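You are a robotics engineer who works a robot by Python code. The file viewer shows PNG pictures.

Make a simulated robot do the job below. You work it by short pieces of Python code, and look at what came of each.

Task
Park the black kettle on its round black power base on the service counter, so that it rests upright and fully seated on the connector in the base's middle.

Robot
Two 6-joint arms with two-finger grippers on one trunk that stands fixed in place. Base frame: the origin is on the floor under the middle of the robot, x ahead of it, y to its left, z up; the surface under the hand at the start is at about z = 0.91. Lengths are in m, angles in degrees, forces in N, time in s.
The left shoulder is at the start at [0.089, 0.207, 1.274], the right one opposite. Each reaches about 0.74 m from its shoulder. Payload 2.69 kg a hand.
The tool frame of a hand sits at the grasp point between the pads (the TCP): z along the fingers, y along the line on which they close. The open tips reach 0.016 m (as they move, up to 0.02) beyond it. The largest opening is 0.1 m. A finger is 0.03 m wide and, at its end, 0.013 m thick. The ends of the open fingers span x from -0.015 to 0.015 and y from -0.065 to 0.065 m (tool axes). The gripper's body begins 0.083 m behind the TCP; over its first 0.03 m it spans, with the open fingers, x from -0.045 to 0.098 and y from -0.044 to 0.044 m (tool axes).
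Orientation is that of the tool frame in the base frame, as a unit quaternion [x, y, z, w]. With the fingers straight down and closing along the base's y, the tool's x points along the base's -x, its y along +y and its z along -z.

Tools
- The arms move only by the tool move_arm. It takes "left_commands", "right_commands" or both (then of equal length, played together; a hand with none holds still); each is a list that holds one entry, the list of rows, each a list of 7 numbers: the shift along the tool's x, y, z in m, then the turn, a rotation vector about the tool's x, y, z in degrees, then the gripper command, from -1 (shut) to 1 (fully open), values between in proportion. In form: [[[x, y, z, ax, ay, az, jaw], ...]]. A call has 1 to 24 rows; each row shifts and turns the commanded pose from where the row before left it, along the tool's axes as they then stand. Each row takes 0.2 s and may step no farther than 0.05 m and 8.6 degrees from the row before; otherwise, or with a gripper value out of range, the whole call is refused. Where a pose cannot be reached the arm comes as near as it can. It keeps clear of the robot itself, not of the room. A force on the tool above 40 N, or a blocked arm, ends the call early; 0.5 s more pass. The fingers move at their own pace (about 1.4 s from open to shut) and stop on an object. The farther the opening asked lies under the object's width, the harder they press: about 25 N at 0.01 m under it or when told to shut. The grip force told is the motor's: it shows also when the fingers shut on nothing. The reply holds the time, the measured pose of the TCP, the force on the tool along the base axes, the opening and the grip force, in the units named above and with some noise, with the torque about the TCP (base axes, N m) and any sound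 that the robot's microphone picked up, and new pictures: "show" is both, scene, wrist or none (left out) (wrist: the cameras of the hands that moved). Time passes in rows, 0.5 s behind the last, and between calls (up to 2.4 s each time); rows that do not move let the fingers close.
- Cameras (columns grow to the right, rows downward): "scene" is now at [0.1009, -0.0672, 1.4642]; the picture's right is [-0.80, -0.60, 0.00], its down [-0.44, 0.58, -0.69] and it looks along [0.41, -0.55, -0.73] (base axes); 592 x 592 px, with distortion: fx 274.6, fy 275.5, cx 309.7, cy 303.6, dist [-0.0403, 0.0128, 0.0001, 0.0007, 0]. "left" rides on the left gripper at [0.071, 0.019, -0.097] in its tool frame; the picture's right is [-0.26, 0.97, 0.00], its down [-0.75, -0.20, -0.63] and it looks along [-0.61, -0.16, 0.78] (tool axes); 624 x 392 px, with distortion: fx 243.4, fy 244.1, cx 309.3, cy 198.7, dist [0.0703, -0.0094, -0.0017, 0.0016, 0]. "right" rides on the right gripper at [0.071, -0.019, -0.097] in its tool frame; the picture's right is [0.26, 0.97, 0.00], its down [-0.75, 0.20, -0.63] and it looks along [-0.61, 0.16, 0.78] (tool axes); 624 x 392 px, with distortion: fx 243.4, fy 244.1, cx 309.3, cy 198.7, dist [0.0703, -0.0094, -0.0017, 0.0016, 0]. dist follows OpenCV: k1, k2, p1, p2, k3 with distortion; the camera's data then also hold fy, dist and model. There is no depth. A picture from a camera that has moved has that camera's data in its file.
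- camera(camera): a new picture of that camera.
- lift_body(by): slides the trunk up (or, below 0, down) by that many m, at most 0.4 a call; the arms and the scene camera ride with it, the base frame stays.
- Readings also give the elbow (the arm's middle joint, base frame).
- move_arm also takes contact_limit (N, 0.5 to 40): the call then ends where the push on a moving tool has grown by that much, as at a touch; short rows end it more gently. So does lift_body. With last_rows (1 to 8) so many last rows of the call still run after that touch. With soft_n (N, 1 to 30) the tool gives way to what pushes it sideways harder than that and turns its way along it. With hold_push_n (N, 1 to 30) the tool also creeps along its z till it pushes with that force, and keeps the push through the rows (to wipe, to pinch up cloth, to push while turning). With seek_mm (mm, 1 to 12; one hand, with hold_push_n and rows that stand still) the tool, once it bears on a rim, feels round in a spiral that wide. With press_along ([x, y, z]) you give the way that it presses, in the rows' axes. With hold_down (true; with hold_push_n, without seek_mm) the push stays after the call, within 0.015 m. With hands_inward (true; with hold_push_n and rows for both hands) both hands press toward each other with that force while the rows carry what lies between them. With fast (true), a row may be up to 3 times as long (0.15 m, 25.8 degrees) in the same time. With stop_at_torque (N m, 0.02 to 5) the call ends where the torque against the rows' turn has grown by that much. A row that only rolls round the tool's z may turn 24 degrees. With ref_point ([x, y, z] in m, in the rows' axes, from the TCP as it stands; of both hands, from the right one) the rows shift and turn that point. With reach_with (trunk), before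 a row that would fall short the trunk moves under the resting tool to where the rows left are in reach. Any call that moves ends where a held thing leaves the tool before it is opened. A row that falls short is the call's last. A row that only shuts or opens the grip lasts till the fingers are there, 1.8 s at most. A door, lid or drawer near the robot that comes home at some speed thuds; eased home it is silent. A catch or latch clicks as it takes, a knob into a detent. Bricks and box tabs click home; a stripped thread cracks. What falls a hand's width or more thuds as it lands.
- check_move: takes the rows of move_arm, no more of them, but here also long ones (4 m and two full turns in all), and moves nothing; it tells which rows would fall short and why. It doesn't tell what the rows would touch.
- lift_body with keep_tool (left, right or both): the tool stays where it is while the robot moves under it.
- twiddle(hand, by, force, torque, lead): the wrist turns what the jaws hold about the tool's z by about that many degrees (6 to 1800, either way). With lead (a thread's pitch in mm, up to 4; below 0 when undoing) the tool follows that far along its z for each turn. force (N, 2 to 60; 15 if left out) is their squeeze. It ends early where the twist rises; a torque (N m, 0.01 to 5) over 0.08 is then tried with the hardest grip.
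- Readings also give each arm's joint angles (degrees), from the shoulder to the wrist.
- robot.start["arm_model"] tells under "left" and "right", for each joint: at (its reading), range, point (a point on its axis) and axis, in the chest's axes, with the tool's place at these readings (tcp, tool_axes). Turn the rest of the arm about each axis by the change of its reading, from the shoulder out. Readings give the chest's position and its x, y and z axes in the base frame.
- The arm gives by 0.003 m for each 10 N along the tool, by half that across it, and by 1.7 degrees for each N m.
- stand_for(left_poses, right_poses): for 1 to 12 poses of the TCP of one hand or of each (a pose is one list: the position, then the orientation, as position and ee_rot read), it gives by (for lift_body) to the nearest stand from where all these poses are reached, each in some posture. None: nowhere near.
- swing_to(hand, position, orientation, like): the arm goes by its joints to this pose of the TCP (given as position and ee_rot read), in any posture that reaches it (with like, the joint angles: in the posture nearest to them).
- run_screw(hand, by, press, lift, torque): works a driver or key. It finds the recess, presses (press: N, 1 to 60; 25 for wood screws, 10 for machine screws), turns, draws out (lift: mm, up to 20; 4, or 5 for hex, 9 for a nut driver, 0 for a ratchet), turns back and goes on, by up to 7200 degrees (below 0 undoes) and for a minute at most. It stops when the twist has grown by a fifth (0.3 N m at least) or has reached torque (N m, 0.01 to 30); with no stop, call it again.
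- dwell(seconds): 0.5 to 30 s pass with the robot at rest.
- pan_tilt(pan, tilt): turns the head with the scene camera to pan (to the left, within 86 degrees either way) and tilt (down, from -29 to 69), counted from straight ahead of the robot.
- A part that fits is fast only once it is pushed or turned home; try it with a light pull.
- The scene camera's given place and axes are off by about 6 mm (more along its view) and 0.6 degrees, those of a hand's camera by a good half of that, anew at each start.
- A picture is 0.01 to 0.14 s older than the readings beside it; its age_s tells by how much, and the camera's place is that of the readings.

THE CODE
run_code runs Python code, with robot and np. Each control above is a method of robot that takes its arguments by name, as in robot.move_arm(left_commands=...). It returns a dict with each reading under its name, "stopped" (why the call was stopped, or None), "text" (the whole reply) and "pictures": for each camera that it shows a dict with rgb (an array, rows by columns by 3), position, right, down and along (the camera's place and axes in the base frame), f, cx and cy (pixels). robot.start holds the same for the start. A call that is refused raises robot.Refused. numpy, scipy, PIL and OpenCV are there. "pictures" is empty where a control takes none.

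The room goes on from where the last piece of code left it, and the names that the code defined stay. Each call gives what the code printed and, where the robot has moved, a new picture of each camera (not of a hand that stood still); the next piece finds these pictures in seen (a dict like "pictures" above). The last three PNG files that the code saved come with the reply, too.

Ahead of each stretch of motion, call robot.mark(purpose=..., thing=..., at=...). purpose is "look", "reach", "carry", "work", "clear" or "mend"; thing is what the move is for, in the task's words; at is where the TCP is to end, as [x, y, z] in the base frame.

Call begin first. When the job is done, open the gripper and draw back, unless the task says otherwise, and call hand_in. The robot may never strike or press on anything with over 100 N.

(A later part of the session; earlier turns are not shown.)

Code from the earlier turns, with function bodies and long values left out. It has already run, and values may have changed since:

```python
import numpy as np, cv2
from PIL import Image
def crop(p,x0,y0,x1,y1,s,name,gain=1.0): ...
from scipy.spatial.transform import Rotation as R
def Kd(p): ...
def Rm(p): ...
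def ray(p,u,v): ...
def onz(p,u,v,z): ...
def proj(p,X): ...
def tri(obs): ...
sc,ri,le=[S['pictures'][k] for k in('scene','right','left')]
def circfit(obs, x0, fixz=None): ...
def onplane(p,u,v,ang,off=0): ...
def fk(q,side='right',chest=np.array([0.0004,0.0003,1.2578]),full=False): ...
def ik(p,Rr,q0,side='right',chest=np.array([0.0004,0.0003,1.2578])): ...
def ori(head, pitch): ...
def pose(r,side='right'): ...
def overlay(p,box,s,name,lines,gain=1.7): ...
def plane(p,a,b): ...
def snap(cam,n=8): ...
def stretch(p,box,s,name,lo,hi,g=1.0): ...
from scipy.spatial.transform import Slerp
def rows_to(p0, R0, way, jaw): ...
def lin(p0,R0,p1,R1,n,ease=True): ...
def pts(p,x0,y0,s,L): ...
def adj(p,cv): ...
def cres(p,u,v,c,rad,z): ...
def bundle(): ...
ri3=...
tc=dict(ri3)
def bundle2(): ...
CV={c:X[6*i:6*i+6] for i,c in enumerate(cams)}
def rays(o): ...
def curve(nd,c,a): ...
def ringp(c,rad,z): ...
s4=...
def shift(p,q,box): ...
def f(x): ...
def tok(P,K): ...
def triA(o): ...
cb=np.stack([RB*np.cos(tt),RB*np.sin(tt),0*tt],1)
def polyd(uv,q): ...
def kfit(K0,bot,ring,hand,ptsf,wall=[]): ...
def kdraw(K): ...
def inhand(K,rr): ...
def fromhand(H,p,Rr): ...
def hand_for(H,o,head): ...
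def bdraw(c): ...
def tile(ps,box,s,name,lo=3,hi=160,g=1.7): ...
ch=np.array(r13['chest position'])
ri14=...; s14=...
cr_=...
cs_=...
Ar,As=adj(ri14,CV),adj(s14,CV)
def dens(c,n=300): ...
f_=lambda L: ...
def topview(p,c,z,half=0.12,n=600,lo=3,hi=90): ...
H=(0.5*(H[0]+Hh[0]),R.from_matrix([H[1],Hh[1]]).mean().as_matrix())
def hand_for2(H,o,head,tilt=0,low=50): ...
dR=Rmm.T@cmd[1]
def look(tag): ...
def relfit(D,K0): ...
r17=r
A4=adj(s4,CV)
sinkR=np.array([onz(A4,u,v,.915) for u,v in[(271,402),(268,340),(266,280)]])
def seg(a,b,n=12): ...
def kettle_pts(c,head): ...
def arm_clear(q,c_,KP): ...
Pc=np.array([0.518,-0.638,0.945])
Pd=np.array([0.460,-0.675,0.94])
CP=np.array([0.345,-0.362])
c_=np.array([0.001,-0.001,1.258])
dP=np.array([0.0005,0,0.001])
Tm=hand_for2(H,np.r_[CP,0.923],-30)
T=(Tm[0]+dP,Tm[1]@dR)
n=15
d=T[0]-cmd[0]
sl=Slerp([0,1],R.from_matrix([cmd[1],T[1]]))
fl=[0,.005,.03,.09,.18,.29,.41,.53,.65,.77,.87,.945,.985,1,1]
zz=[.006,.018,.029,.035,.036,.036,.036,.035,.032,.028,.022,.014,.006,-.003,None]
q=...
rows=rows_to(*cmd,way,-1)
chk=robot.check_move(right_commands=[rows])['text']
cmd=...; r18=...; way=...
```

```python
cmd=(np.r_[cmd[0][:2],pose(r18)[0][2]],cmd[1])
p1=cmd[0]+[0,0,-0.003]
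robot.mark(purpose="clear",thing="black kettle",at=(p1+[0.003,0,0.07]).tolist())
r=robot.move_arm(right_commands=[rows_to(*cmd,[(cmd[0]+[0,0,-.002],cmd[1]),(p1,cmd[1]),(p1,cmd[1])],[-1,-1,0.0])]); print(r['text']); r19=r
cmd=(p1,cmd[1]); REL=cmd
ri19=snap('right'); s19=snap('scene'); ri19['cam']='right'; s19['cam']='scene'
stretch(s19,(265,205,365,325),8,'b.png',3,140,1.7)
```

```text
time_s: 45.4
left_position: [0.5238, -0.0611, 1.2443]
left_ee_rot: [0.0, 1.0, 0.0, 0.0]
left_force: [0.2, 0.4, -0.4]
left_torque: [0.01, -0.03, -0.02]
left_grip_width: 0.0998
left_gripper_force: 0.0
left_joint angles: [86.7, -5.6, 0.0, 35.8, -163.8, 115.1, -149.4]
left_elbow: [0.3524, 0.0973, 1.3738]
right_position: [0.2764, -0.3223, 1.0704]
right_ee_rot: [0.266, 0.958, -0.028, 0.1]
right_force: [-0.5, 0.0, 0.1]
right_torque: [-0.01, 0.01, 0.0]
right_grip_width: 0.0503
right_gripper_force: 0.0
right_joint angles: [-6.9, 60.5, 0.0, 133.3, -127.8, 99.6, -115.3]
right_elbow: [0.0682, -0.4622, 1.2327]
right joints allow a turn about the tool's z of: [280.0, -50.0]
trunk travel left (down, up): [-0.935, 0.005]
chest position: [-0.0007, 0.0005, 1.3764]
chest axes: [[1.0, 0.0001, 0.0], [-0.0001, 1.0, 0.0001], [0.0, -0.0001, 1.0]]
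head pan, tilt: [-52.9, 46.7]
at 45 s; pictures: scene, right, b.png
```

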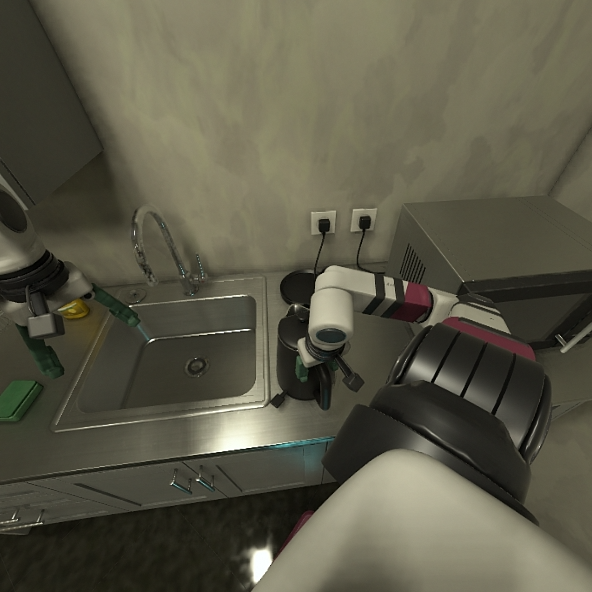

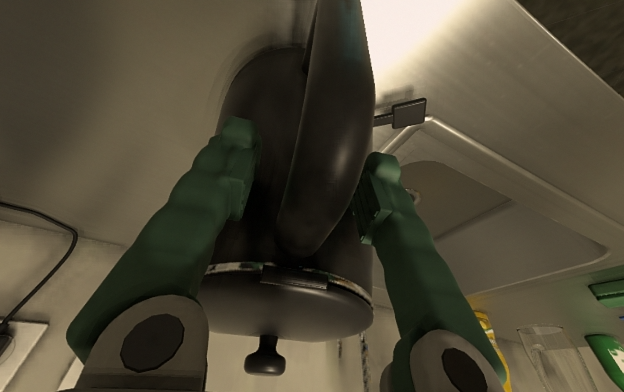

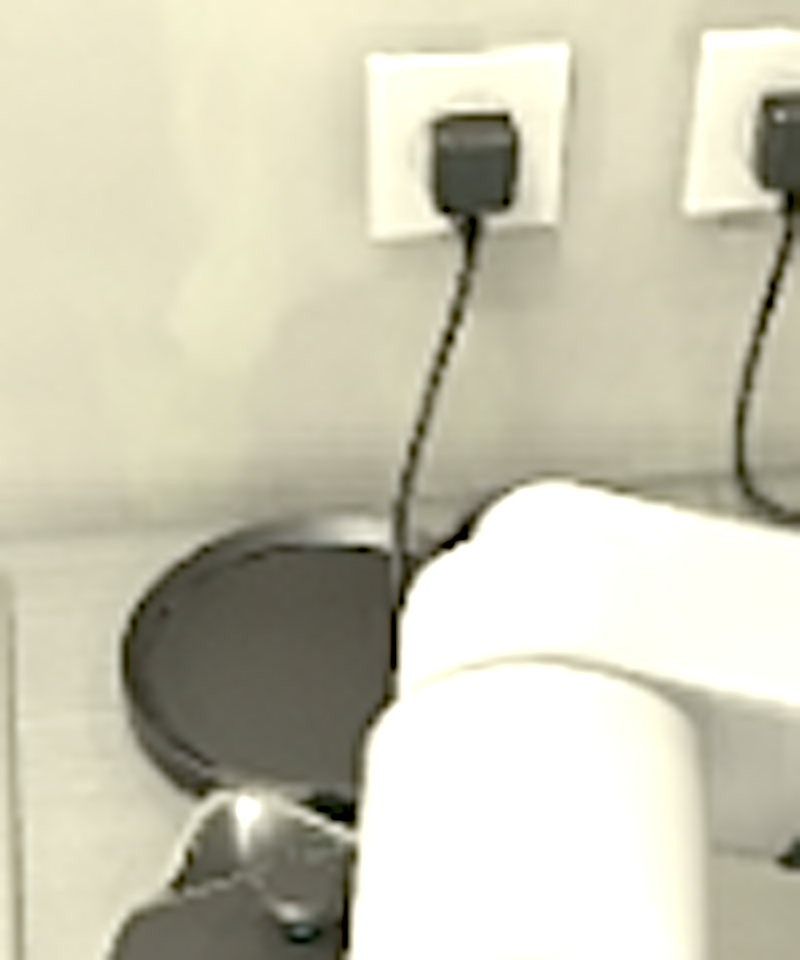

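```python
from scipy.interpolate import PchipInterpolator
KP=kettle_pts(np.array([0.346,-0.362]),-30)
def spline_way(cmd,keys,n,ease=0.6):
    # keys: (pos,R); even steps along the path, eased at both ends
    P=np.array([cmd[0]]+[k[0] for k in keys]); Rs=R.from_matrix([cmd[1]]+[k[1] for k in keys]); rv=(Rs[0].inv()*Rs).as_rotvec()
    s_=np.r_[0,np.cumsum(np.linalg.norm(np.diff(P,axis=0),axis=1)+0.15*np.linalg.norm(np.diff(rv,axis=0),axis=1))]
    u=np.arange(1,n+1)/n; u=((1-ease)*u+ease*(3*u**2-2*u**3))*s_[-1]
    Pi=PchipInterpolator(s_,P)(u); Ri=PchipInterpolator(s_,rv)(u)
    return [(Pi[i],(Rs[0]*R.from_rotvec(Ri[i])).as_matrix()) for i in range(n)]
keys=[(np.array([0.271,-0.319,1.125]),ori(-32,83)),(np.array([0.295,-0.345,1.172]),ori(-36,88)),(np.array([0.345,-0.42,1.182]),ori(-43,83)),(np.array([0.42,-0.52,1.155]),ori(-50,69)),(np.array([0.505,-0.622,1.10]),ori(-54,55))]
way=spline_way(cmd,keys,17)
q=np.array(r19['right_joint angles']); ch=np.array(r19['chest position'])
for w in way:
    q,e=ik(*w,q,chest=ch); print(w[0].round(3),q.round(0),round(e,2),arm_clear(q,ch,KP).round(3))
print(arm_clear(q,ch-[0,0,.12],KP))
rows=rows_to(*cmd,way,[0]*8+[-0.3]*9)
print(np.abs(np.array(rows)).max(0))
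chk=robot.check_move(right_commands=[rows])['text']; print(chk)
```

```text
[ 0.274 -0.32   1.086] [  -5.   64.    0.  134. -122.  100. -112.] 0.0 [ 0.215  0.163  0.14   0.016 -0.028  0.068]
[ 0.271 -0.319  1.106] [  -2.   68.    0.  134. -116.  101. -109.] 0.0 [ 0.221  0.175  0.154  0.036 -0.027  0.088]
[ 0.271 -0.319  1.128] [   1.   73.    0.  134. -108.  101. -106.] 0.0 [ 0.229  0.19   0.17   0.057 -0.005  0.11 ]
[ 0.28  -0.329  1.155] [   5.   79.    0.  128.  -99.   99. -107.] 0.0 [0.245 0.213 0.188 0.069 0.019 0.135]
[ 0.296 -0.347  1.173] [   7.   82.    0.  121.  -95.   99. -111.] 0.0 [0.256 0.23  0.199 0.073 0.022 0.146]
[ 0.314 -0.372  1.178] [   6.   85.    0.  115.  -94.   96. -115.] 0.0 [0.263 0.244 0.203 0.074 0.014 0.136]
[ 0.335 -0.405  1.182] [   6.   87.    0.  108.  -96.   94. -119.] 0.0 [0.266 0.254 0.205 0.078 0.023 0.124]
[ 0.355 -0.435  1.181] [   8.   86.    0.  101. -100.   93. -123.] 0.0 [0.263 0.252 0.205 0.084 0.04  0.114]
[ 0.376 -0.463  1.175] [  10.   83.    0.   96. -106.   93. -126.] 0.0 [0.256 0.243 0.201 0.09  0.053 0.103]
[ 0.396 -0.49   1.166] [  12.   80.    0.   91. -113.   91. -129.] 0.0 [0.244 0.231 0.193 0.097 0.068 0.092]
[ 0.416 -0.515  1.157] [  14.   77.    0.   86. -119.   89. -132.] 0.0 [0.228 0.217 0.185 0.103 0.09  0.085]
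[ 0.436 -0.54   1.147] [  17.   73.    0.   80. -125.   86. -136.] 0.0 [0.211 0.202 0.178 0.109 0.112 0.08 ]
[ 0.454 -0.562  1.136] [  19.   70.    0.   73. -131.   82. -139.] 0.0 [0.193 0.187 0.171 0.116 0.13  0.077]
[ 0.47  -0.582  1.126] [  22.   67.    0.   66. -136.   78. -142.] 0.0 [0.177 0.172 0.164 0.124 0.143 0.075]
[ 0.485 -0.599  1.115] [  25.   64.    0.   60. -140.   73. -145.] 0.0 [0.163 0.159 0.156 0.132 0.153 0.078]
[ 0.496 -0.612  1.107] [  28.   62.    0.   53. -143.   68. -148.] 0.0 [0.153 0.149 0.148 0.138 0.161 0.085]
[ 0.505 -0.622  1.1  ] [  31.   60.    0.   48. -145.   64. -150.] 0.0 [0.145 0.141 0.143 0.142 0.168 0.092]
[0.0591 0.0567 0.0575 0.0807 0.1594 0.0784]
[0.0366 0.0123 0.0251 0.4563 4.1671 2.8615 0.3   ]
every row is in reach
at 45 s; pictures: scene
```

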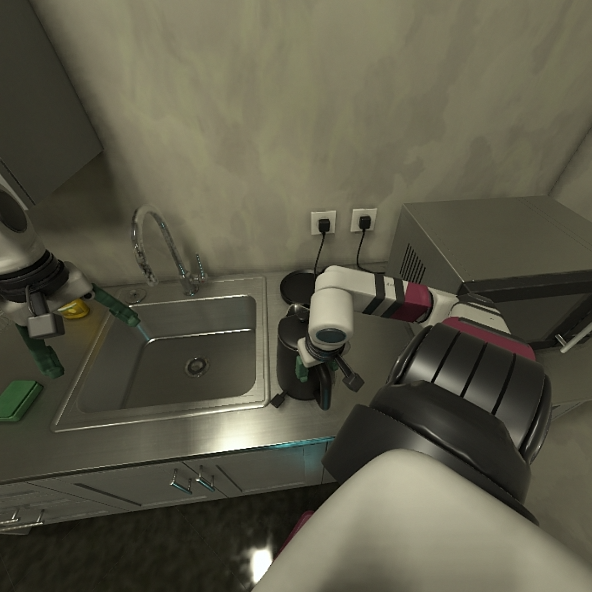

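```python
keys[1]=(np.array([0.295,-0.345,1.178]),keys[1][1]); keys[2]=(np.array([0.345,-0.42,1.188]),keys[2][1])
way=spline_way(cmd,keys,17); rows=rows_to(*cmd,way,[0]*8+[-0.3]*9)
chk=robot.check_move(right_commands=[rows])['text']; print(chk)
if chk.startswith('every row'):
    robot.mark(purpose="mend",thing="cord of the power base",at=[0.505,-0.622,0.98])
    r=robot.move_arm(right_commands=[rows]); print(r['stopped'],r['right_position']); cmd=way[-1]
    if r['stopped'] is None:
        r=robot.lift_body(by=-0.12); print(r['text']); r20=r; cmd=(cmd[0]-[0,0,.12],cmd[1])
        ri20=snap('right'); s20=snap('scene'); l20=snap('left'); ri20['cam']='right'; s20['cam']='scene'; l20['cam']='left'
        stretch(ri20,(130,0,490,392),3,'a.png',3,140,1.8)
```

```text
every row is in reach
None [0.5045, -0.6235, 1.0983]
time_s: 51.2
left_position: [0.5231, -0.0594, 1.1246]
left_ee_rot: [0.0, 1.0, 0.0, 0.0]
left_force: [0.2, 0.9, 0.1]
left_torque: [0.0, -0.01, 0.02]
left_grip_width: 0.0998
left_gripper_force: 0.1
left_joint angles: [86.3, -5.7, 0.0, 36.3, -164.0, 115.2, -149.3]
left_elbow: [0.3559, 0.0974, 1.2533]
right_position: [0.503, -0.6231, 0.9798]
right_ee_rot: [0.433, 0.849, -0.138, 0.267]
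right_force: [-0.3, -0.3, -0.3]
right_torque: [0.0, 0.02, -0.01]
right_grip_width: 0.0346
right_gripper_force: 0.1
right_joint angles: [30.4, 60.2, 0.0, 47.8, -145.6, 64.1, -149.9]
right_elbow: [0.2112, -0.4462, 1.1593]
trunk travel left (down, up): [-0.815, 0.125]
chest position: [0.0004, 0.0002, 1.2594]
chest axes: [[1.0, 0.0, 0.0001], [0.0, 1.0, 0.0001], [-0.0001, -0.0001, 1.0]]
head pan, tilt: [-52.9, 46.7]
at 51 s; pictures: scene, right, left, a.png
```

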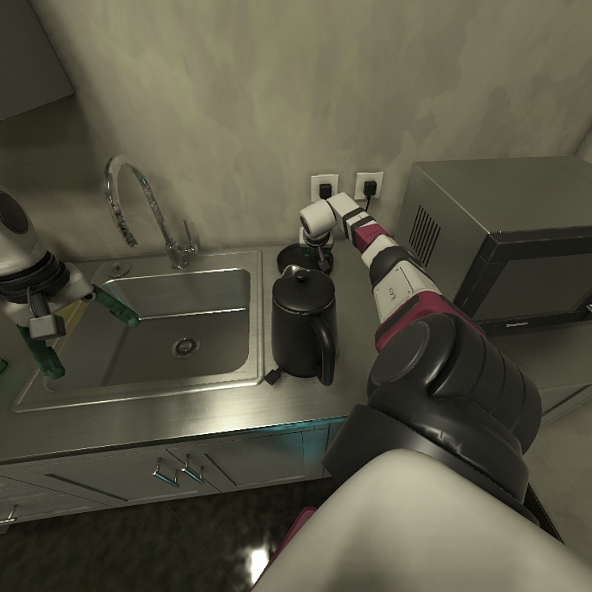

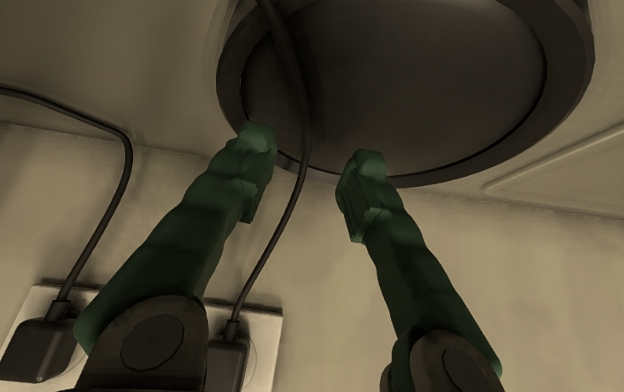

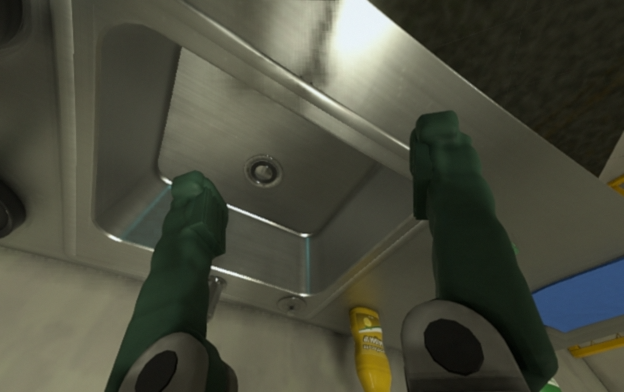

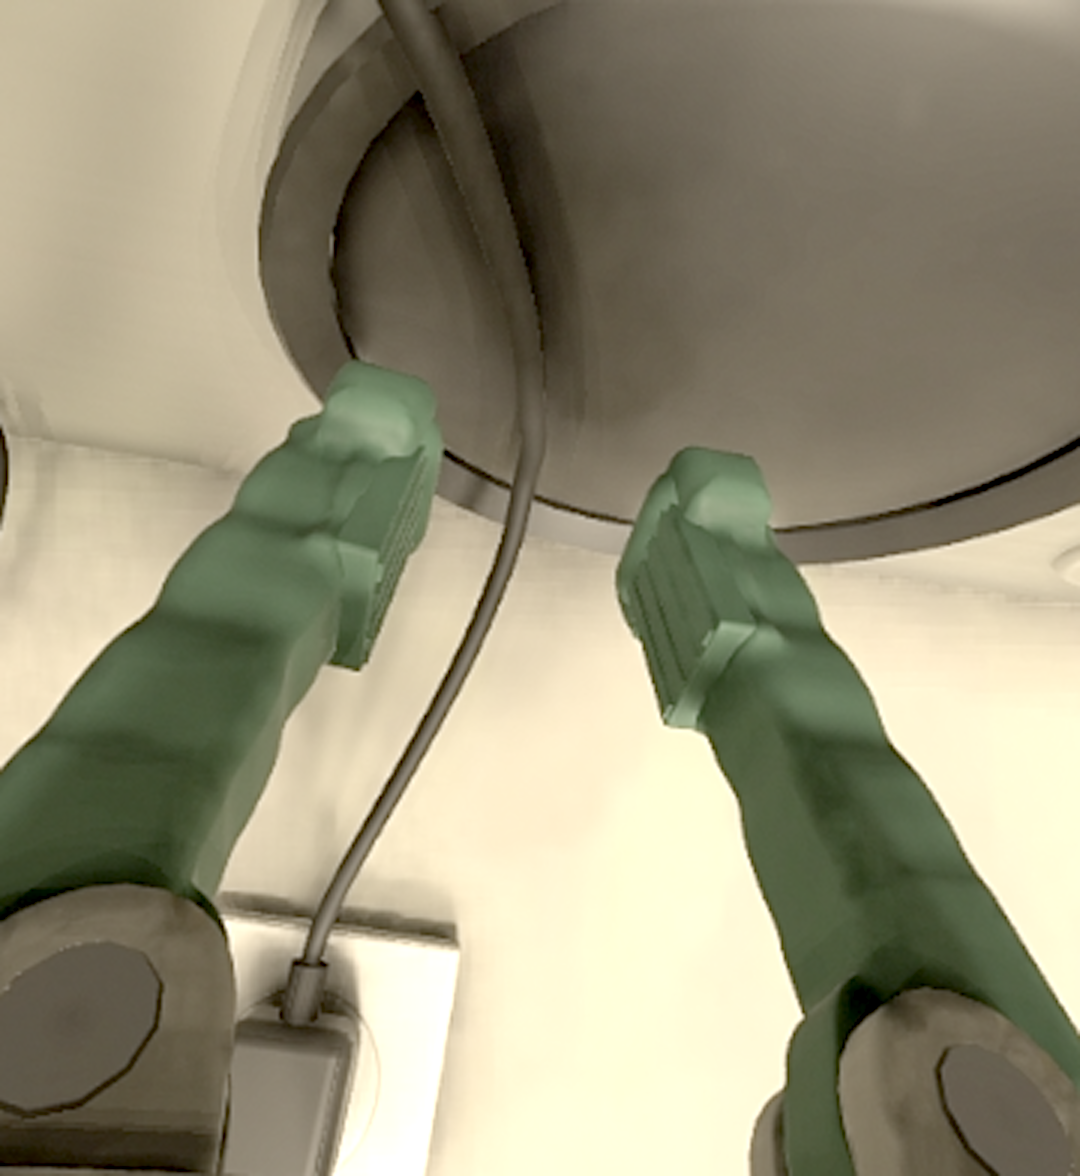

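```python
A20=adj(ri20,CV)
fl20=pts(ri20,130,0,3,[(415,97),(365,157),(337,225),(338,310),(450,455),(500,483),(560,506),(625,522),(790,528),(900,514),(1000,483),(1070,445)])+[(ri20,520,122),(ri20,546,70)]
tp20=pts(ri20,130,0,3,[(375,30),(310,100),(268,180),(260,260),(285,350),(440,497),(500,520),(610,551),(820,563),(930,551),(1030,521)])+[(ri20,545,146),(ri20,580,105),(ri20,594,55)]
fl19=pts(s19,265,205,8,[(165,610),(220,565),(300,545),(370,548)]); tp19=pts(s19,265,205,8,[(130,620),(170,562),(240,522),(320,510),(380,514)])
for nm,o in(('floor',fl20),('top',tp20)):
    for z in(0.918,0.922,0.926,0.93): print(nm,z,circfit([(adj(p,CV),u,v) for p,u,v in o],[.546,-.62,.08],z))
print('scene',circfit([(adj(p,CV),u,v) for p,u,v in tp19],[.546,-.62,.09],.928)[0])
c20=np.array([(403,0),(440,75),(478,165),(507,250),(527,330),(532,400),(530,460),(517,530),(490,600),(455,675),(410,760),(365,845),(328,910),(312,960)],float)
Rr14=[ray(Ar,60+(u+.5)/4-.5,(v+.5)/4-.5) for u,v in dens(cr_)[30:]]
Rs14=[ray(As,265+(u+.5)/8-.5,205+(v+.5)/8-.5) for u,v in dens(cs_)[20:]]
for u,v in c20:
    d1=ray(A20,130+(u+.5)/3-.5,(v+.5)/3-.5); out=[]
    for AA,RRs in((Ar,Rr14),):
        best=[]
        for d2 in RRs:
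            n=np.cross(d1,d2); w=AA['position']-A20['position']; best.append((abs(w@n)/np.linalg.norm(n),np.cross(w,d2)@n/(n@n)))
        best=np.array(best); i=best[:,0].argmin(); out.append(((A20['position']+d1*best[i,1]).round(4),best[i,0].round(4)))
    print((u,v),out)
```

```text
floor 0.918 (array([ 0.5556, -0.6241,  0.0846]), array([ 0.8, -0.1, -0.6, -0.5,  0.2,  0.2,  0.3,  0.2,  0.7, -0.4, -0.7,
        0.4,  0.4, -0.3]))
floor 0.922 (array([ 0.5506, -0.621 ,  0.0812]), array([ 0.8, -0.1, -0.6, -0.5,  0.2,  0.2,  0.3,  0.2,  0.7, -0.4, -0.7,
        0.4,  0.4, -0.3]))
floor 0.926 (array([ 0.5456, -0.6179,  0.0779]), array([ 0.8, -0.1, -0.6, -0.5,  0.2,  0.2,  0.3,  0.2,  0.7, -0.4, -0.7,
        0.4,  0.4, -0.3]))
floor 0.93 (array([ 0.5406, -0.6148,  0.0746]), array([ 0.8, -0.1, -0.6, -0.5,  0.2,  0.2,  0.3,  0.2,  0.7, -0.4, -0.7,
        0.4,  0.4, -0.3]))
top 0.918 (array([ 0.5673, -0.631 ,  0.1054]), array([ 0.2, -0.4, -1.1, -0.3,  0.4,  0.9,  2.1,  1.9,  1.3,  0.3,  1.6,
       -5.7, -1.2,  2.1]))
top 0.922 (array([ 0.5618, -0.6277,  0.1013]), array([ 0.2, -0.4, -1.1, -0.3,  0.4,  0.9,  2.1,  1.9,  1.3,  0.3,  1.6,
       -5.7, -1.2,  2.1]))
top 0.926 (array([ 0.5564, -0.6243,  0.0971]), array([ 0.2, -0.4, -1.1, -0.3,  0.4,  0.9,  2.1,  1.9,  1.3,  0.3,  1.6,
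       -5.7, -1.2,  2.1]))
top 0.93 (array([ 0.551, -0.621,  0.093]), array([ 0.2, -0.4, -1.1, -0.3,  0.4,  0.9,  2.1,  1.9,  1.3,  0.3,  1.6,
       -5.7, -1.2,  2.1]))
scene [ 0.5501 -0.6244  0.0869]
(np.float64(403.0), np.float64(0.0)) [(array([ 0.4752, -0.6477,  0.8775]), np.float64(0.0002))]
(np.float64(440.0), np.float64(75.0)) [(array([ 0.483 , -0.6428,  0.8904]), np.float64(0.0001))]
(np.float64(478.0), np.float64(165.0)) [(array([ 0.4975, -0.6466,  0.8951]), np.float64(0.0001))]
(np.float64(507.0), np.float64(250.0)) [(array([ 0.5136, -0.653 ,  0.8996]), np.float64(0.0))]
(np.float64(527.0), np.float64(330.0)) [(array([ 0.5283, -0.6586,  0.9082]), np.float64(0.0001))]
(np.float64(532.0), np.float64(400.0)) [(array([ 0.5394, -0.665 ,  0.9188]), np.float64(0.0002))]
(np.float64(530.0), np.float64(460.0)) [(array([ 0.5442, -0.6673,  0.9325]), np.float64(0.0002))]
(np.float64(517.0), np.float64(530.0)) [(array([ 0.5513, -0.6754,  0.9475]), np.float64(0.0002))]
(np.float64(490.0), np.float64(600.0)) [(array([ 0.5575, -0.6881,  0.9635]), np.float64(0.0001))]
(np.float64(455.0), np.float64(675.0)) [(array([ 0.5586, -0.6983,  0.9838]), np.float64(0.0001))]
(np.float64(410.0), np.float64(760.0)) [(array([ 0.5579, -0.7097,  1.0074]), np.float64(0.0002))]
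(np.float64(365.0), np.float64(845.0)) [(array([ 0.5585, -0.7229,  1.0308]), np.float64(0.0001))]
(np.float64(328.0), np.float64(910.0)) [(array([ 0.5545, -0.7276,  1.048 ]), np.float64(0.0035))]
(np.float64(312.0), np.float64(960.0)) [(array([ 0.544 , -0.7144,  1.0569]), np.float64(0.0082))]
at 51 s; pictures: none, as the robot has not moved
```

```python
stretch(ri20,(205,0,365,200),6,'a.png',8,75,1.3)
for u,v in c20[:8]:
    print((u,v),[ (onz(A20,130+u/3,v/3,z).round(4).tolist(), round(0.0065*243/((onz(A20,130+u/3,v/3,z)-A20['position'])@A20['along']),1)) for z in(0.928,0.936)])
A19=adj(s19,CV)
for u,v in[(397,660),(397,610),(398,560),(403,500)]: print([onz(A19,265+u/8,205+v/8,z).round(4).tolist() for z in(0.928,0.936)])
print(A20['position'],(np.array([0.568,-0.758,1.06])-A20['position'])@A20['along'])
print('plug',triA([(ri14,143,254),(s4,324,233)]+pts(ri20,130,0,3,[(310,962)])))
```

```text
(np.float64(403.0), np.float64(0.0)) [([0.459, -0.6114, 0.928], np.float64(17.4)), ([0.4564, -0.6057, 0.936], np.float64(19.0))]
(np.float64(440.0), np.float64(75.0)) [([0.4675, -0.6145, 0.928], np.float64(16.0)), ([0.4641, -0.6085, 0.936], np.float64(17.5))]
(np.float64(478.0), np.float64(165.0)) [([0.4796, -0.6199, 0.928], np.float64(14.3)), ([0.4752, -0.6134, 0.936], np.float64(15.6))]
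(np.float64(507.0), np.float64(250.0)) [([0.4939, -0.6276, 0.928], np.float64(12.6)), ([0.4882, -0.6205, 0.936], np.float64(13.8))]
(np.float64(527.0), np.float64(330.0)) [([0.511, -0.6386, 0.928], np.float64(10.9)), ([0.5038, -0.6304, 0.936], np.float64(12.0))]
(np.float64(532.0), np.float64(400.0)) [([0.5297, -0.6541, 0.928], np.float64(9.4)), ([0.5209, -0.6446, 0.936], np.float64(10.3))]
(np.float64(530.0), np.float64(460.0)) [([0.5508, -0.6738, 0.928], np.float64(8.1)), ([0.5401, -0.6626, 0.936], np.float64(8.9))]
(np.float64(517.0), np.float64(530.0)) [([0.585, -0.7107, 0.928], np.float64(6.5)), ([0.5714, -0.6963, 0.936], np.float64(7.1))]
[[0.5129, -0.6306, 0.928], [0.5079, -0.6237, 0.936]]
[[0.5321, -0.6564, 0.928], [0.5269, -0.6492, 0.936]]
[[0.5519, -0.6837, 0.928], [0.5464, -0.6762, 0.936]]
[[0.5755, -0.7194, 0.928], [0.5698, -0.7115, 0.936]]
[ 0.4293 -0.5458  1.0194] 0.2243382001618665
plug (array([ 0.5653, -0.7508,  1.0651]), [array([0.6, 1.5]), array([-0.3,  0.5]), array([-2.8, -0.4])])
at 51 s; pictures: a.png
```

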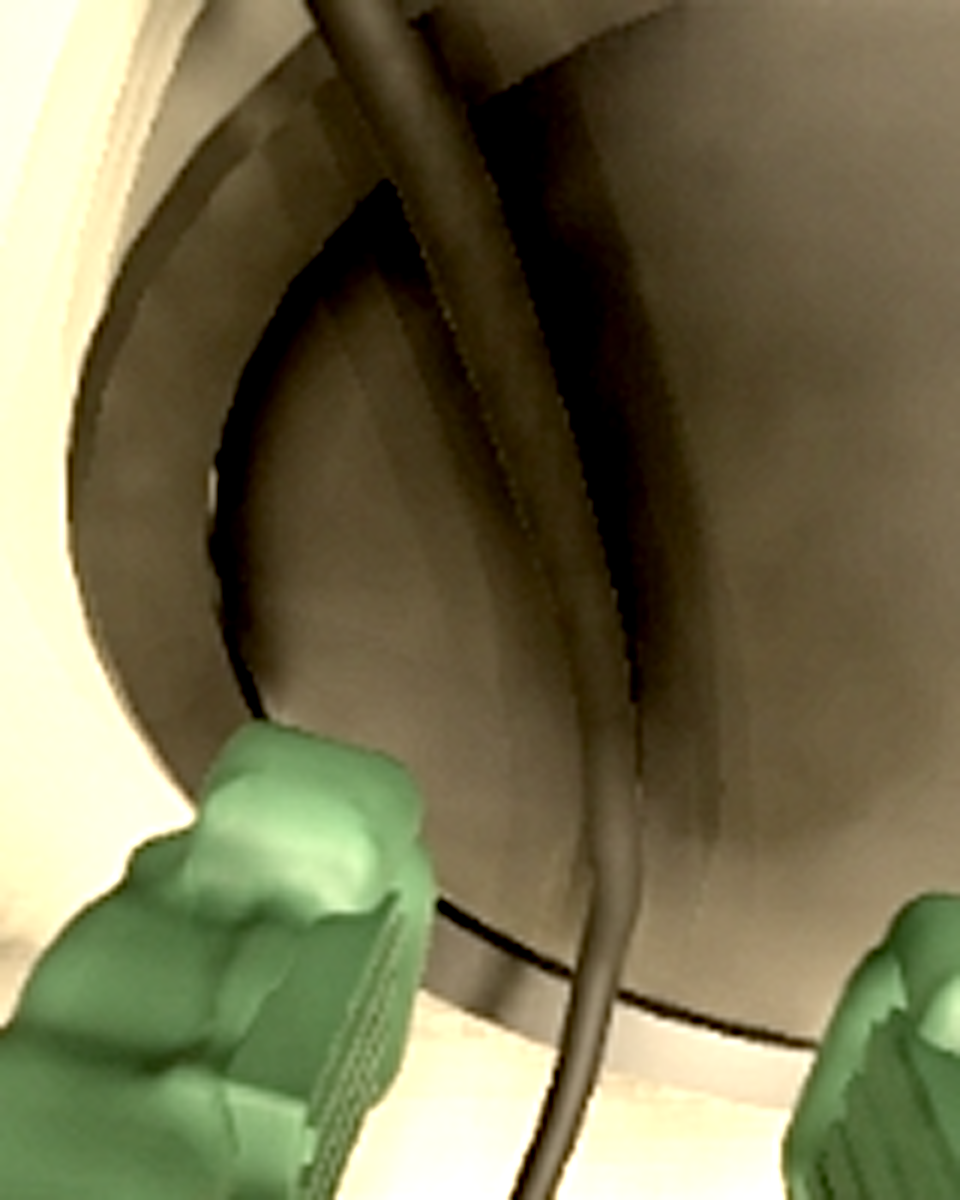

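```python
TC=adj(tc,CV)
def faceview(p,x,n=8000):
    ys=np.arange(-.06,.06,1/n); zs=np.arange(-.035,.03,1/n); Y,Z=np.meshgrid(ys,zs)
    uv=proj(TC,np.stack([x+0*Y,Y,Z],-1).reshape(-1,3)).reshape(*Y.shape,2).astype(np.float32)
    im=cv2.remap(p['rgbf'],uv[...,0],uv[...,1],cv2.INTER_CUBIC); im=(np.clip(im/110,0,1)**(1/1.7)*255).astype(np.uint8)
    for z in(-.02,-.01,0,.01,.02): cv2.line(im,(0,int((z+.035)*n)),(im.shape[1],int((z+.035)*n)),(255,0,0) if z==0 else (255,255,0),1)
    for y in np.arange(-.05,.051,.01): cv2.line(im,(int((y+.06)*n),0),(int((y+.06)*n),im.shape[0]),(255,0,0) if abs(y)<1e-6 else (120,120,255),1)
    return im
Image.fromarray(np.concatenate([faceview(ri3,.015),faceview(ri20,.015)],0)).save('a.png')
Image.fromarray(np.concatenate([faceview(ri3,.010),faceview(ri20,.010)],0)).save('b.png')
```

```text
at 51 s; pictures: a.png, b.png
```

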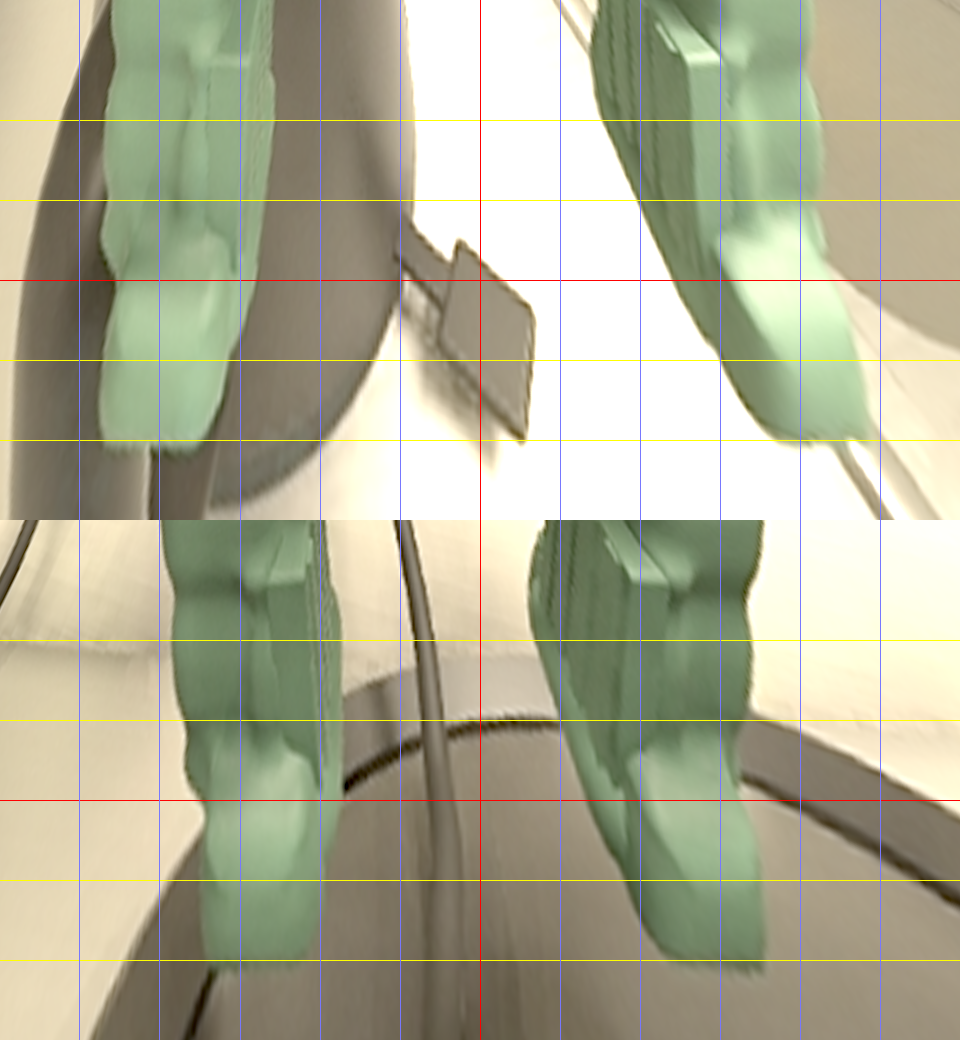

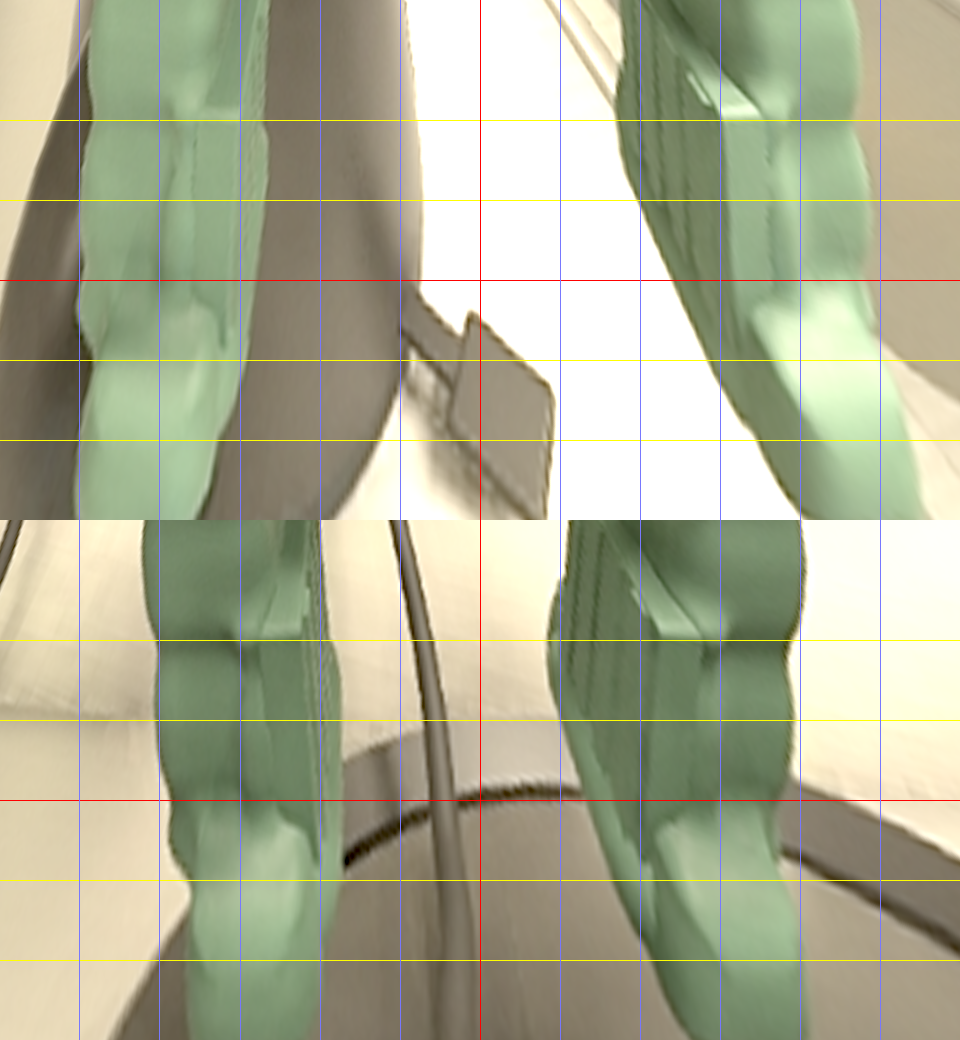

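```python
pm,Rmm=pose(r20); dP=cmd[0]-pm; print(dP)
dP=np.array([0.0012,0.0008,0.0005])
T=(np.array([0.507,-0.6345,0.955])+dP,cmd[1])
way=lin(*cmd,*T,3); d=T[0]-cmd[0]
for i,fl in enumerate([.6,.95,1]): way[i]=(np.r_[cmd[0][:2]+d[:2]*fl,way[i][0][2]],way[i][1])
way+=[(T[0]-[0,0,dz],T[1]) for dz in np.arange(.002,.0161,.002)]
rows=rows_to(*cmd,way,-0.55)
chk=robot.check_move(right_commands=[rows])['text']; print(chk)
if chk.startswith('every row'):
    robot.mark(purpose="mend",thing="cord of the power base",at=[0.507,-0.6345,0.947])
    r=robot.move_arm(right_commands=[rows],contact_limit=2); print(r['text']); r21=r
    cmd=(np.r_[T[0][:2],pose(r)[0][2]],T[1])
    ri21=snap('right'); ri21['cam']='right'
    stretch(ri21,(190,0,450,260),4,'a.png',5,100,1.6)
```

```text
[0.002  0.0011 0.0002]
every row is in reach
time_s: 53.9
left_position: [0.5236, -0.06, 1.1239]
left_ee_rot: [0.0, 1.0, 0.0, 0.0]
left_force: [-0.3, -0.4, -1.0]
left_torque: [-0.02, 0.01, 0.01]
left_grip_width: 0.0998
left_gripper_force: 0.1
left_joint angles: [86.3, -5.8, 0.0, 36.3, -164.1, 115.1, -149.3]
left_elbow: [0.357, 0.0996, 1.256]
right_position: [0.5081, -0.6348, 0.9478]
right_ee_rot: [0.433, 0.849, -0.138, 0.267]
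right_force: [-0.2, 0.8, 0.3]
right_torque: [-0.01, -0.01, 0.03]
right_grip_width: 0.0226
right_gripper_force: 0.2
right_joint angles: [33.4, 57.1, 0.0, 35.8, -146.4, 55.5, -155.3]
right_elbow: [0.2235, -0.437, 1.1585]
right joints allow a turn about the tool's z of: [320.0, -10.0]
trunk travel left (down, up): [-0.818, 0.122]
chest position: [0.0006, 0.0003, 1.2594]
chest axes: [[1.0, 0.0, -0.0001], [0.0, 1.0, 0.0], [0.0001, 0.0, 1.0]]
head pan, tilt: [-52.9, 46.7]
stopped in row 9 (right hand): the force on the tool changed by as much as was asked; the commanded pose now lies on the row's line, as far along as the tool got
at 54 s; pictures: scene, right, a.png
```

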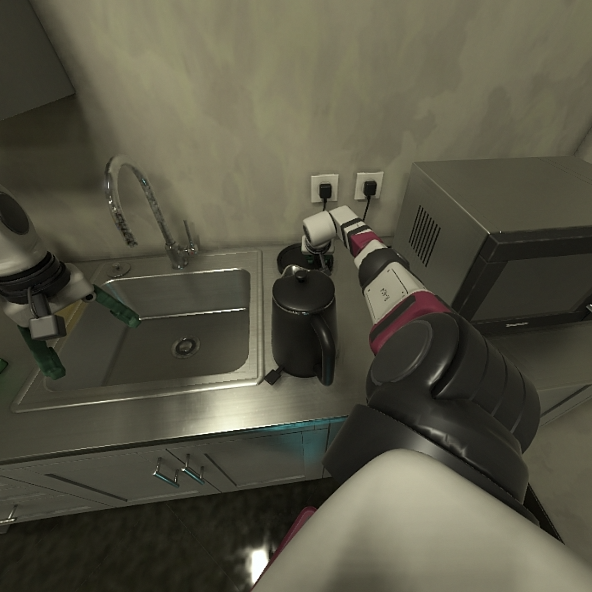

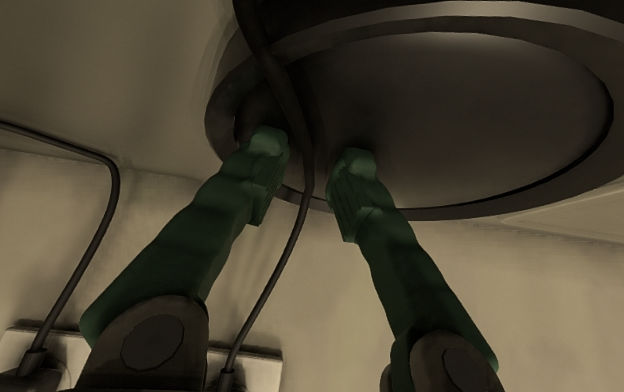

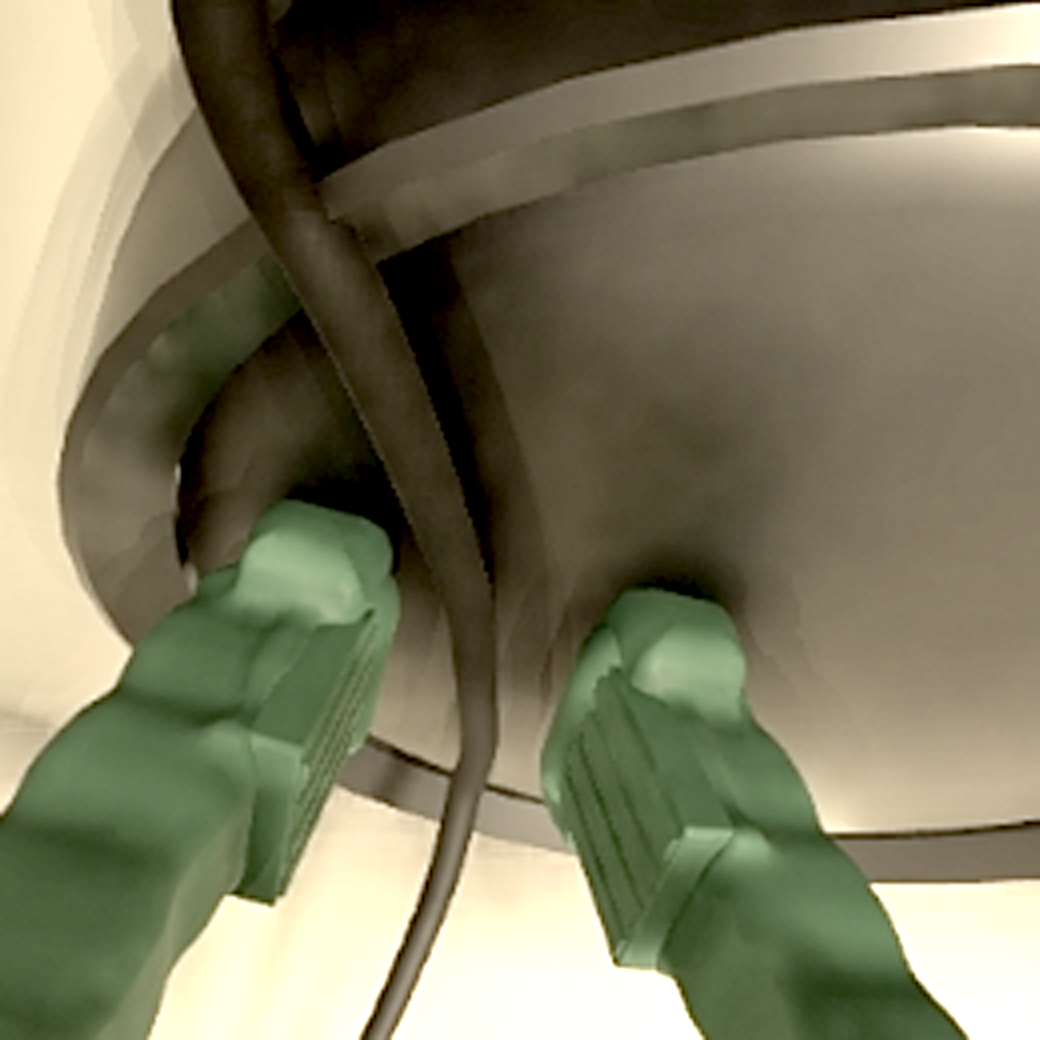

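```python
T=(cmd[0]-[0,0,0.001],cmd[1])
robot.mark(purpose="mend",thing="cord of the power base",at=T[0].tolist())
r=robot.move_arm(right_commands=[rows_to(*cmd,[T,T],[-0.75,-1])]); print(r['text']); r22=r; cmd=T
ri22=snap('right'); ri22['cam']='right'
stretch(ri22,(190,0,450,260),4,'a.png',5,100,1.6)
```

```text
time_s: 55.4
left_position: [0.5233, -0.0602, 1.1241]
left_ee_rot: [0.0, 1.0, 0.0, 0.0]
left_force: [0.7, 0.2, 0.8]
left_torque: [-0.02, -0.01, -0.02]
left_grip_width: 0.0998
left_gripper_force: 0.0
left_joint angles: [86.2, -5.8, 0.0, 36.3, -164.1, 115.2, -149.3]
left_elbow: [0.357, 0.0996, 1.256]
right_position: [0.5081, -0.6337, 0.9463]
right_ee_rot: [0.432, 0.85, -0.137, 0.268]
right_force: [-0.8, 1.0, 0.3]
right_torque: [-0.02, 0.01, 0.05]
right_grip_width: 0.0043
right_gripper_force: 24.7
right_joint angles: [33.5, 57.0, 0.0, 35.6, -146.5, 55.3, -155.4]
right_elbow: [0.2246, -0.439, 1.1556]
right joints allow a turn about the tool's z of: [320.0, -10.0]
trunk travel left (down, up): [-0.818, 0.122]
chest position: [0.0003, 0.0001, 1.2594]
chest axes: [[1.0, -0.0002, 0.0002], [0.0002, 1.0, 0.0002], [-0.0002, -0.0002, 1.0]]
head pan, tilt: [-52.9, 46.7]
at 55 s; pictures: scene, right, a.png
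```

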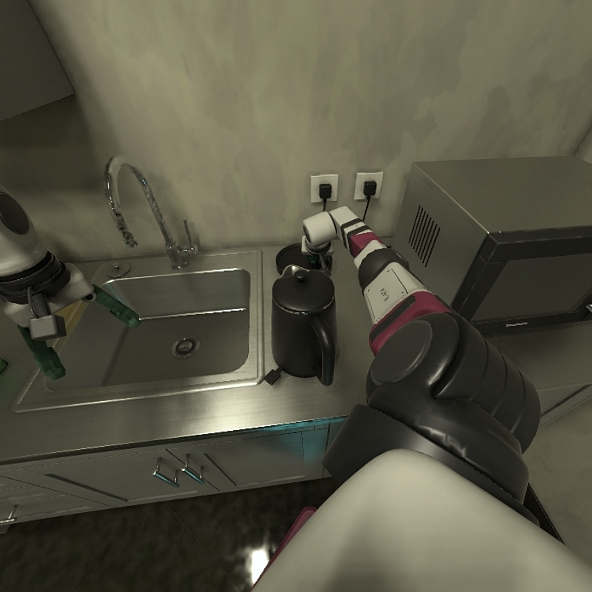

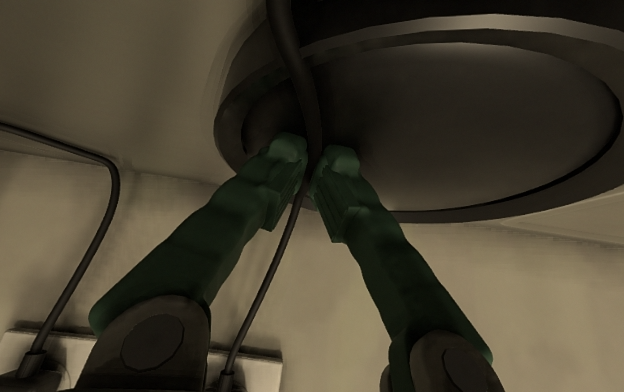

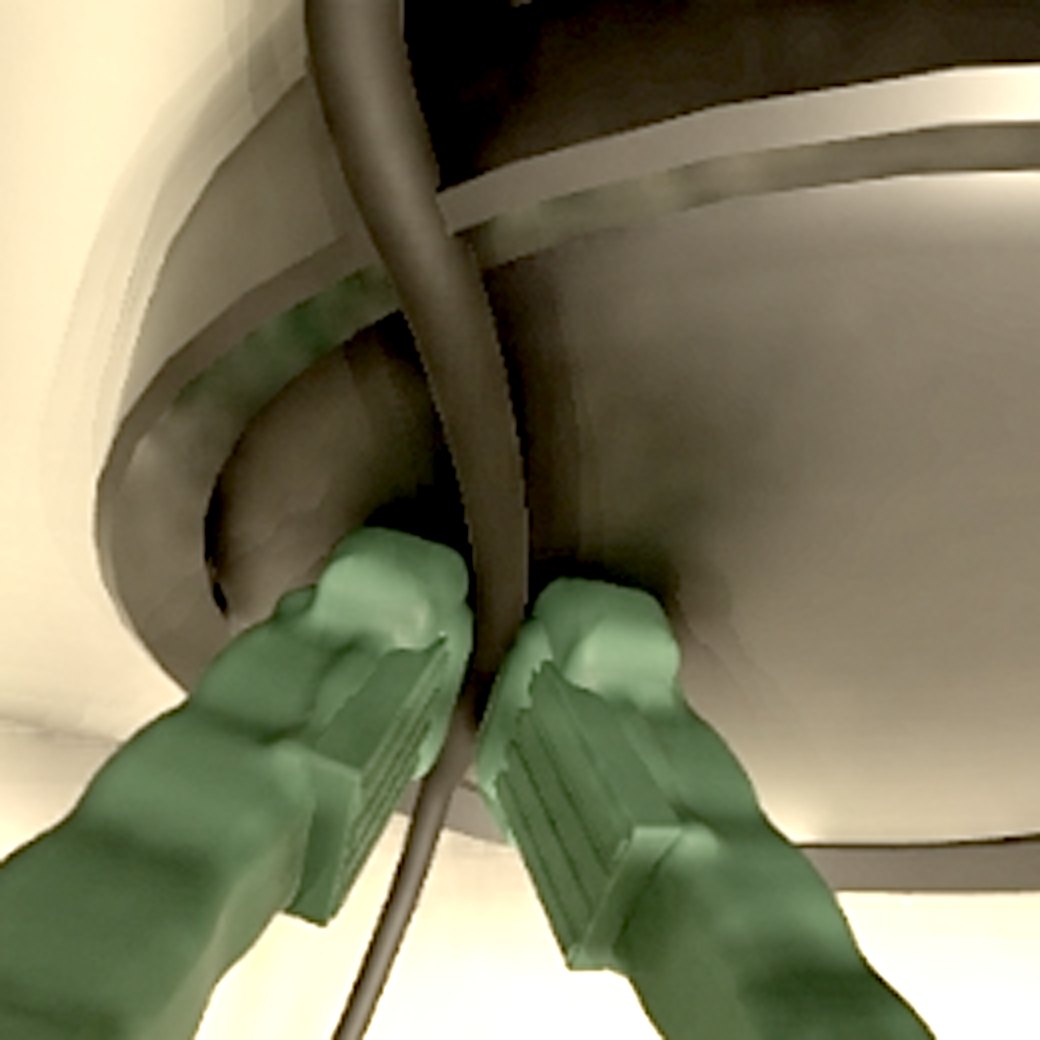

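```python
keys=[(cmd[0]+[-0.004,-0.002,0.012],ori(-55,55)),(np.array([0.482,-0.648,0.964]),ori(-59,55)),(np.array([0.458,-0.660,0.963]),ori(-63,55)),(np.array([0.447,-0.666,0.957]),ori(-65,55))]
way=spline_way(cmd,keys,8)
q=np.array(r22['right_joint angles']); ch=np.array(r22['chest position'])
for w in way:
    q,e=ik(*w,q,chest=ch); print(w[0].round(3),q.round(0),round(e,2),arm_clear(q,ch,KP).round(3))
rows=rows_to(*cmd,way,-1)
chk=robot.check_move(right_commands=[rows])['text']; print(chk)
if chk.startswith('every row'):
    robot.mark(purpose="mend",thing="cord of the power base",at=way[-1][0].tolist())
    r=robot.move_arm(right_commands=[rows],contact_limit=4); print(r['text']); r23=r
    cmd=way[-1] if r['stopped'] is None else pose(r)
    ri23=snap('right'); ri23['cam']='right'; s23=snap('scene'); s23['cam']='scene'; l23=snap('left'); l23['cam']='left'
    stretch(ri23,(190,0,624,300),2.5,'a.png',5,120,1.7)
    stretch(s23,(265,170,375,290),8,'b.png',3,140,1.7)
```

```text
[ 0.506 -0.635  0.955] [  33.   58.    0.   38. -146.   57. -154.] 0.0 [0.045 0.044 0.051 0.087 0.169 0.087]
[ 0.502 -0.637  0.96 ] [  32.   59.    0.   40. -146.   59. -152.] 0.0 [0.051 0.05  0.056 0.088 0.169 0.088]
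[ 0.492 -0.642  0.963] [  30.   60.    0.   42. -146.   60. -150.] 0.0 [0.058 0.058 0.062 0.091 0.169 0.089]
[ 0.481 -0.649  0.964] [  29.   61.    0.   43. -145.   61. -148.] 0.0 [0.067 0.066 0.068 0.092 0.17  0.09 ]
[ 0.469 -0.654  0.964] [  27.   62.    0.   45. -144.   62. -145.] 0.0 [0.075 0.074 0.073 0.092 0.171 0.091]
[ 0.459 -0.659  0.963] [  25.   63.    0.   46. -144.   62. -143.] 0.0 [0.082 0.081 0.078 0.093 0.172 0.093]
[ 0.452 -0.663  0.96 ] [  24.   64.    0.   46. -144.   62. -142.] 0.0 [0.086 0.085 0.08  0.094 0.172 0.093]
[ 0.447 -0.666  0.957] [  23.   64.    0.   46. -144.   62. -141.] 0.0 [0.087 0.087 0.081 0.094 0.173 0.094]
every row is in reach
time_s: 59.0
left_position: [0.5237, -0.0599, 1.1239]
left_ee_rot: [0.0, 1.0, 0.0, 0.0]
left_force: [0.4, 0.5, -0.3]
left_torque: [0.0, -0.01, -0.01]
left_grip_width: 0.0998
left_gripper_force: 0.1
left_joint angles: [86.3, -5.8, 0.0, 36.3, -164.1, 115.1, -149.3]
left_elbow: [0.357, 0.0996, 1.256]
right_position: [0.4496, -0.666, 0.9577]
right_ee_rot: [0.512, 0.805, -0.162, 0.252]
right_force: [0.7, 1.1, 0.3]
right_torque: [0.01, -0.02, 0.06]
right_grip_width: 0.0043
right_gripper_force: 25.3
right_joint angles: [24.2, 63.4, 0.0, 45.2, -144.3, 61.6, -141.8]
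right_elbow: [0.1832, -0.4594, 1.1589]
right joints allow a turn about the tool's z of: [310.0, -30.0]
trunk travel left (down, up): [-0.818, 0.122]
chest position: [0.0007, 0.0002, 1.2594]
chest axes: [[1.0, 0.0001, -0.0002], [-0.0001, 1.0, 0.0001], [0.0002, -0.0001, 1.0]]
head pan, tilt: [-52.9, 46.7]
at 59 s; pictures: scene, right, a.png, b.png
```

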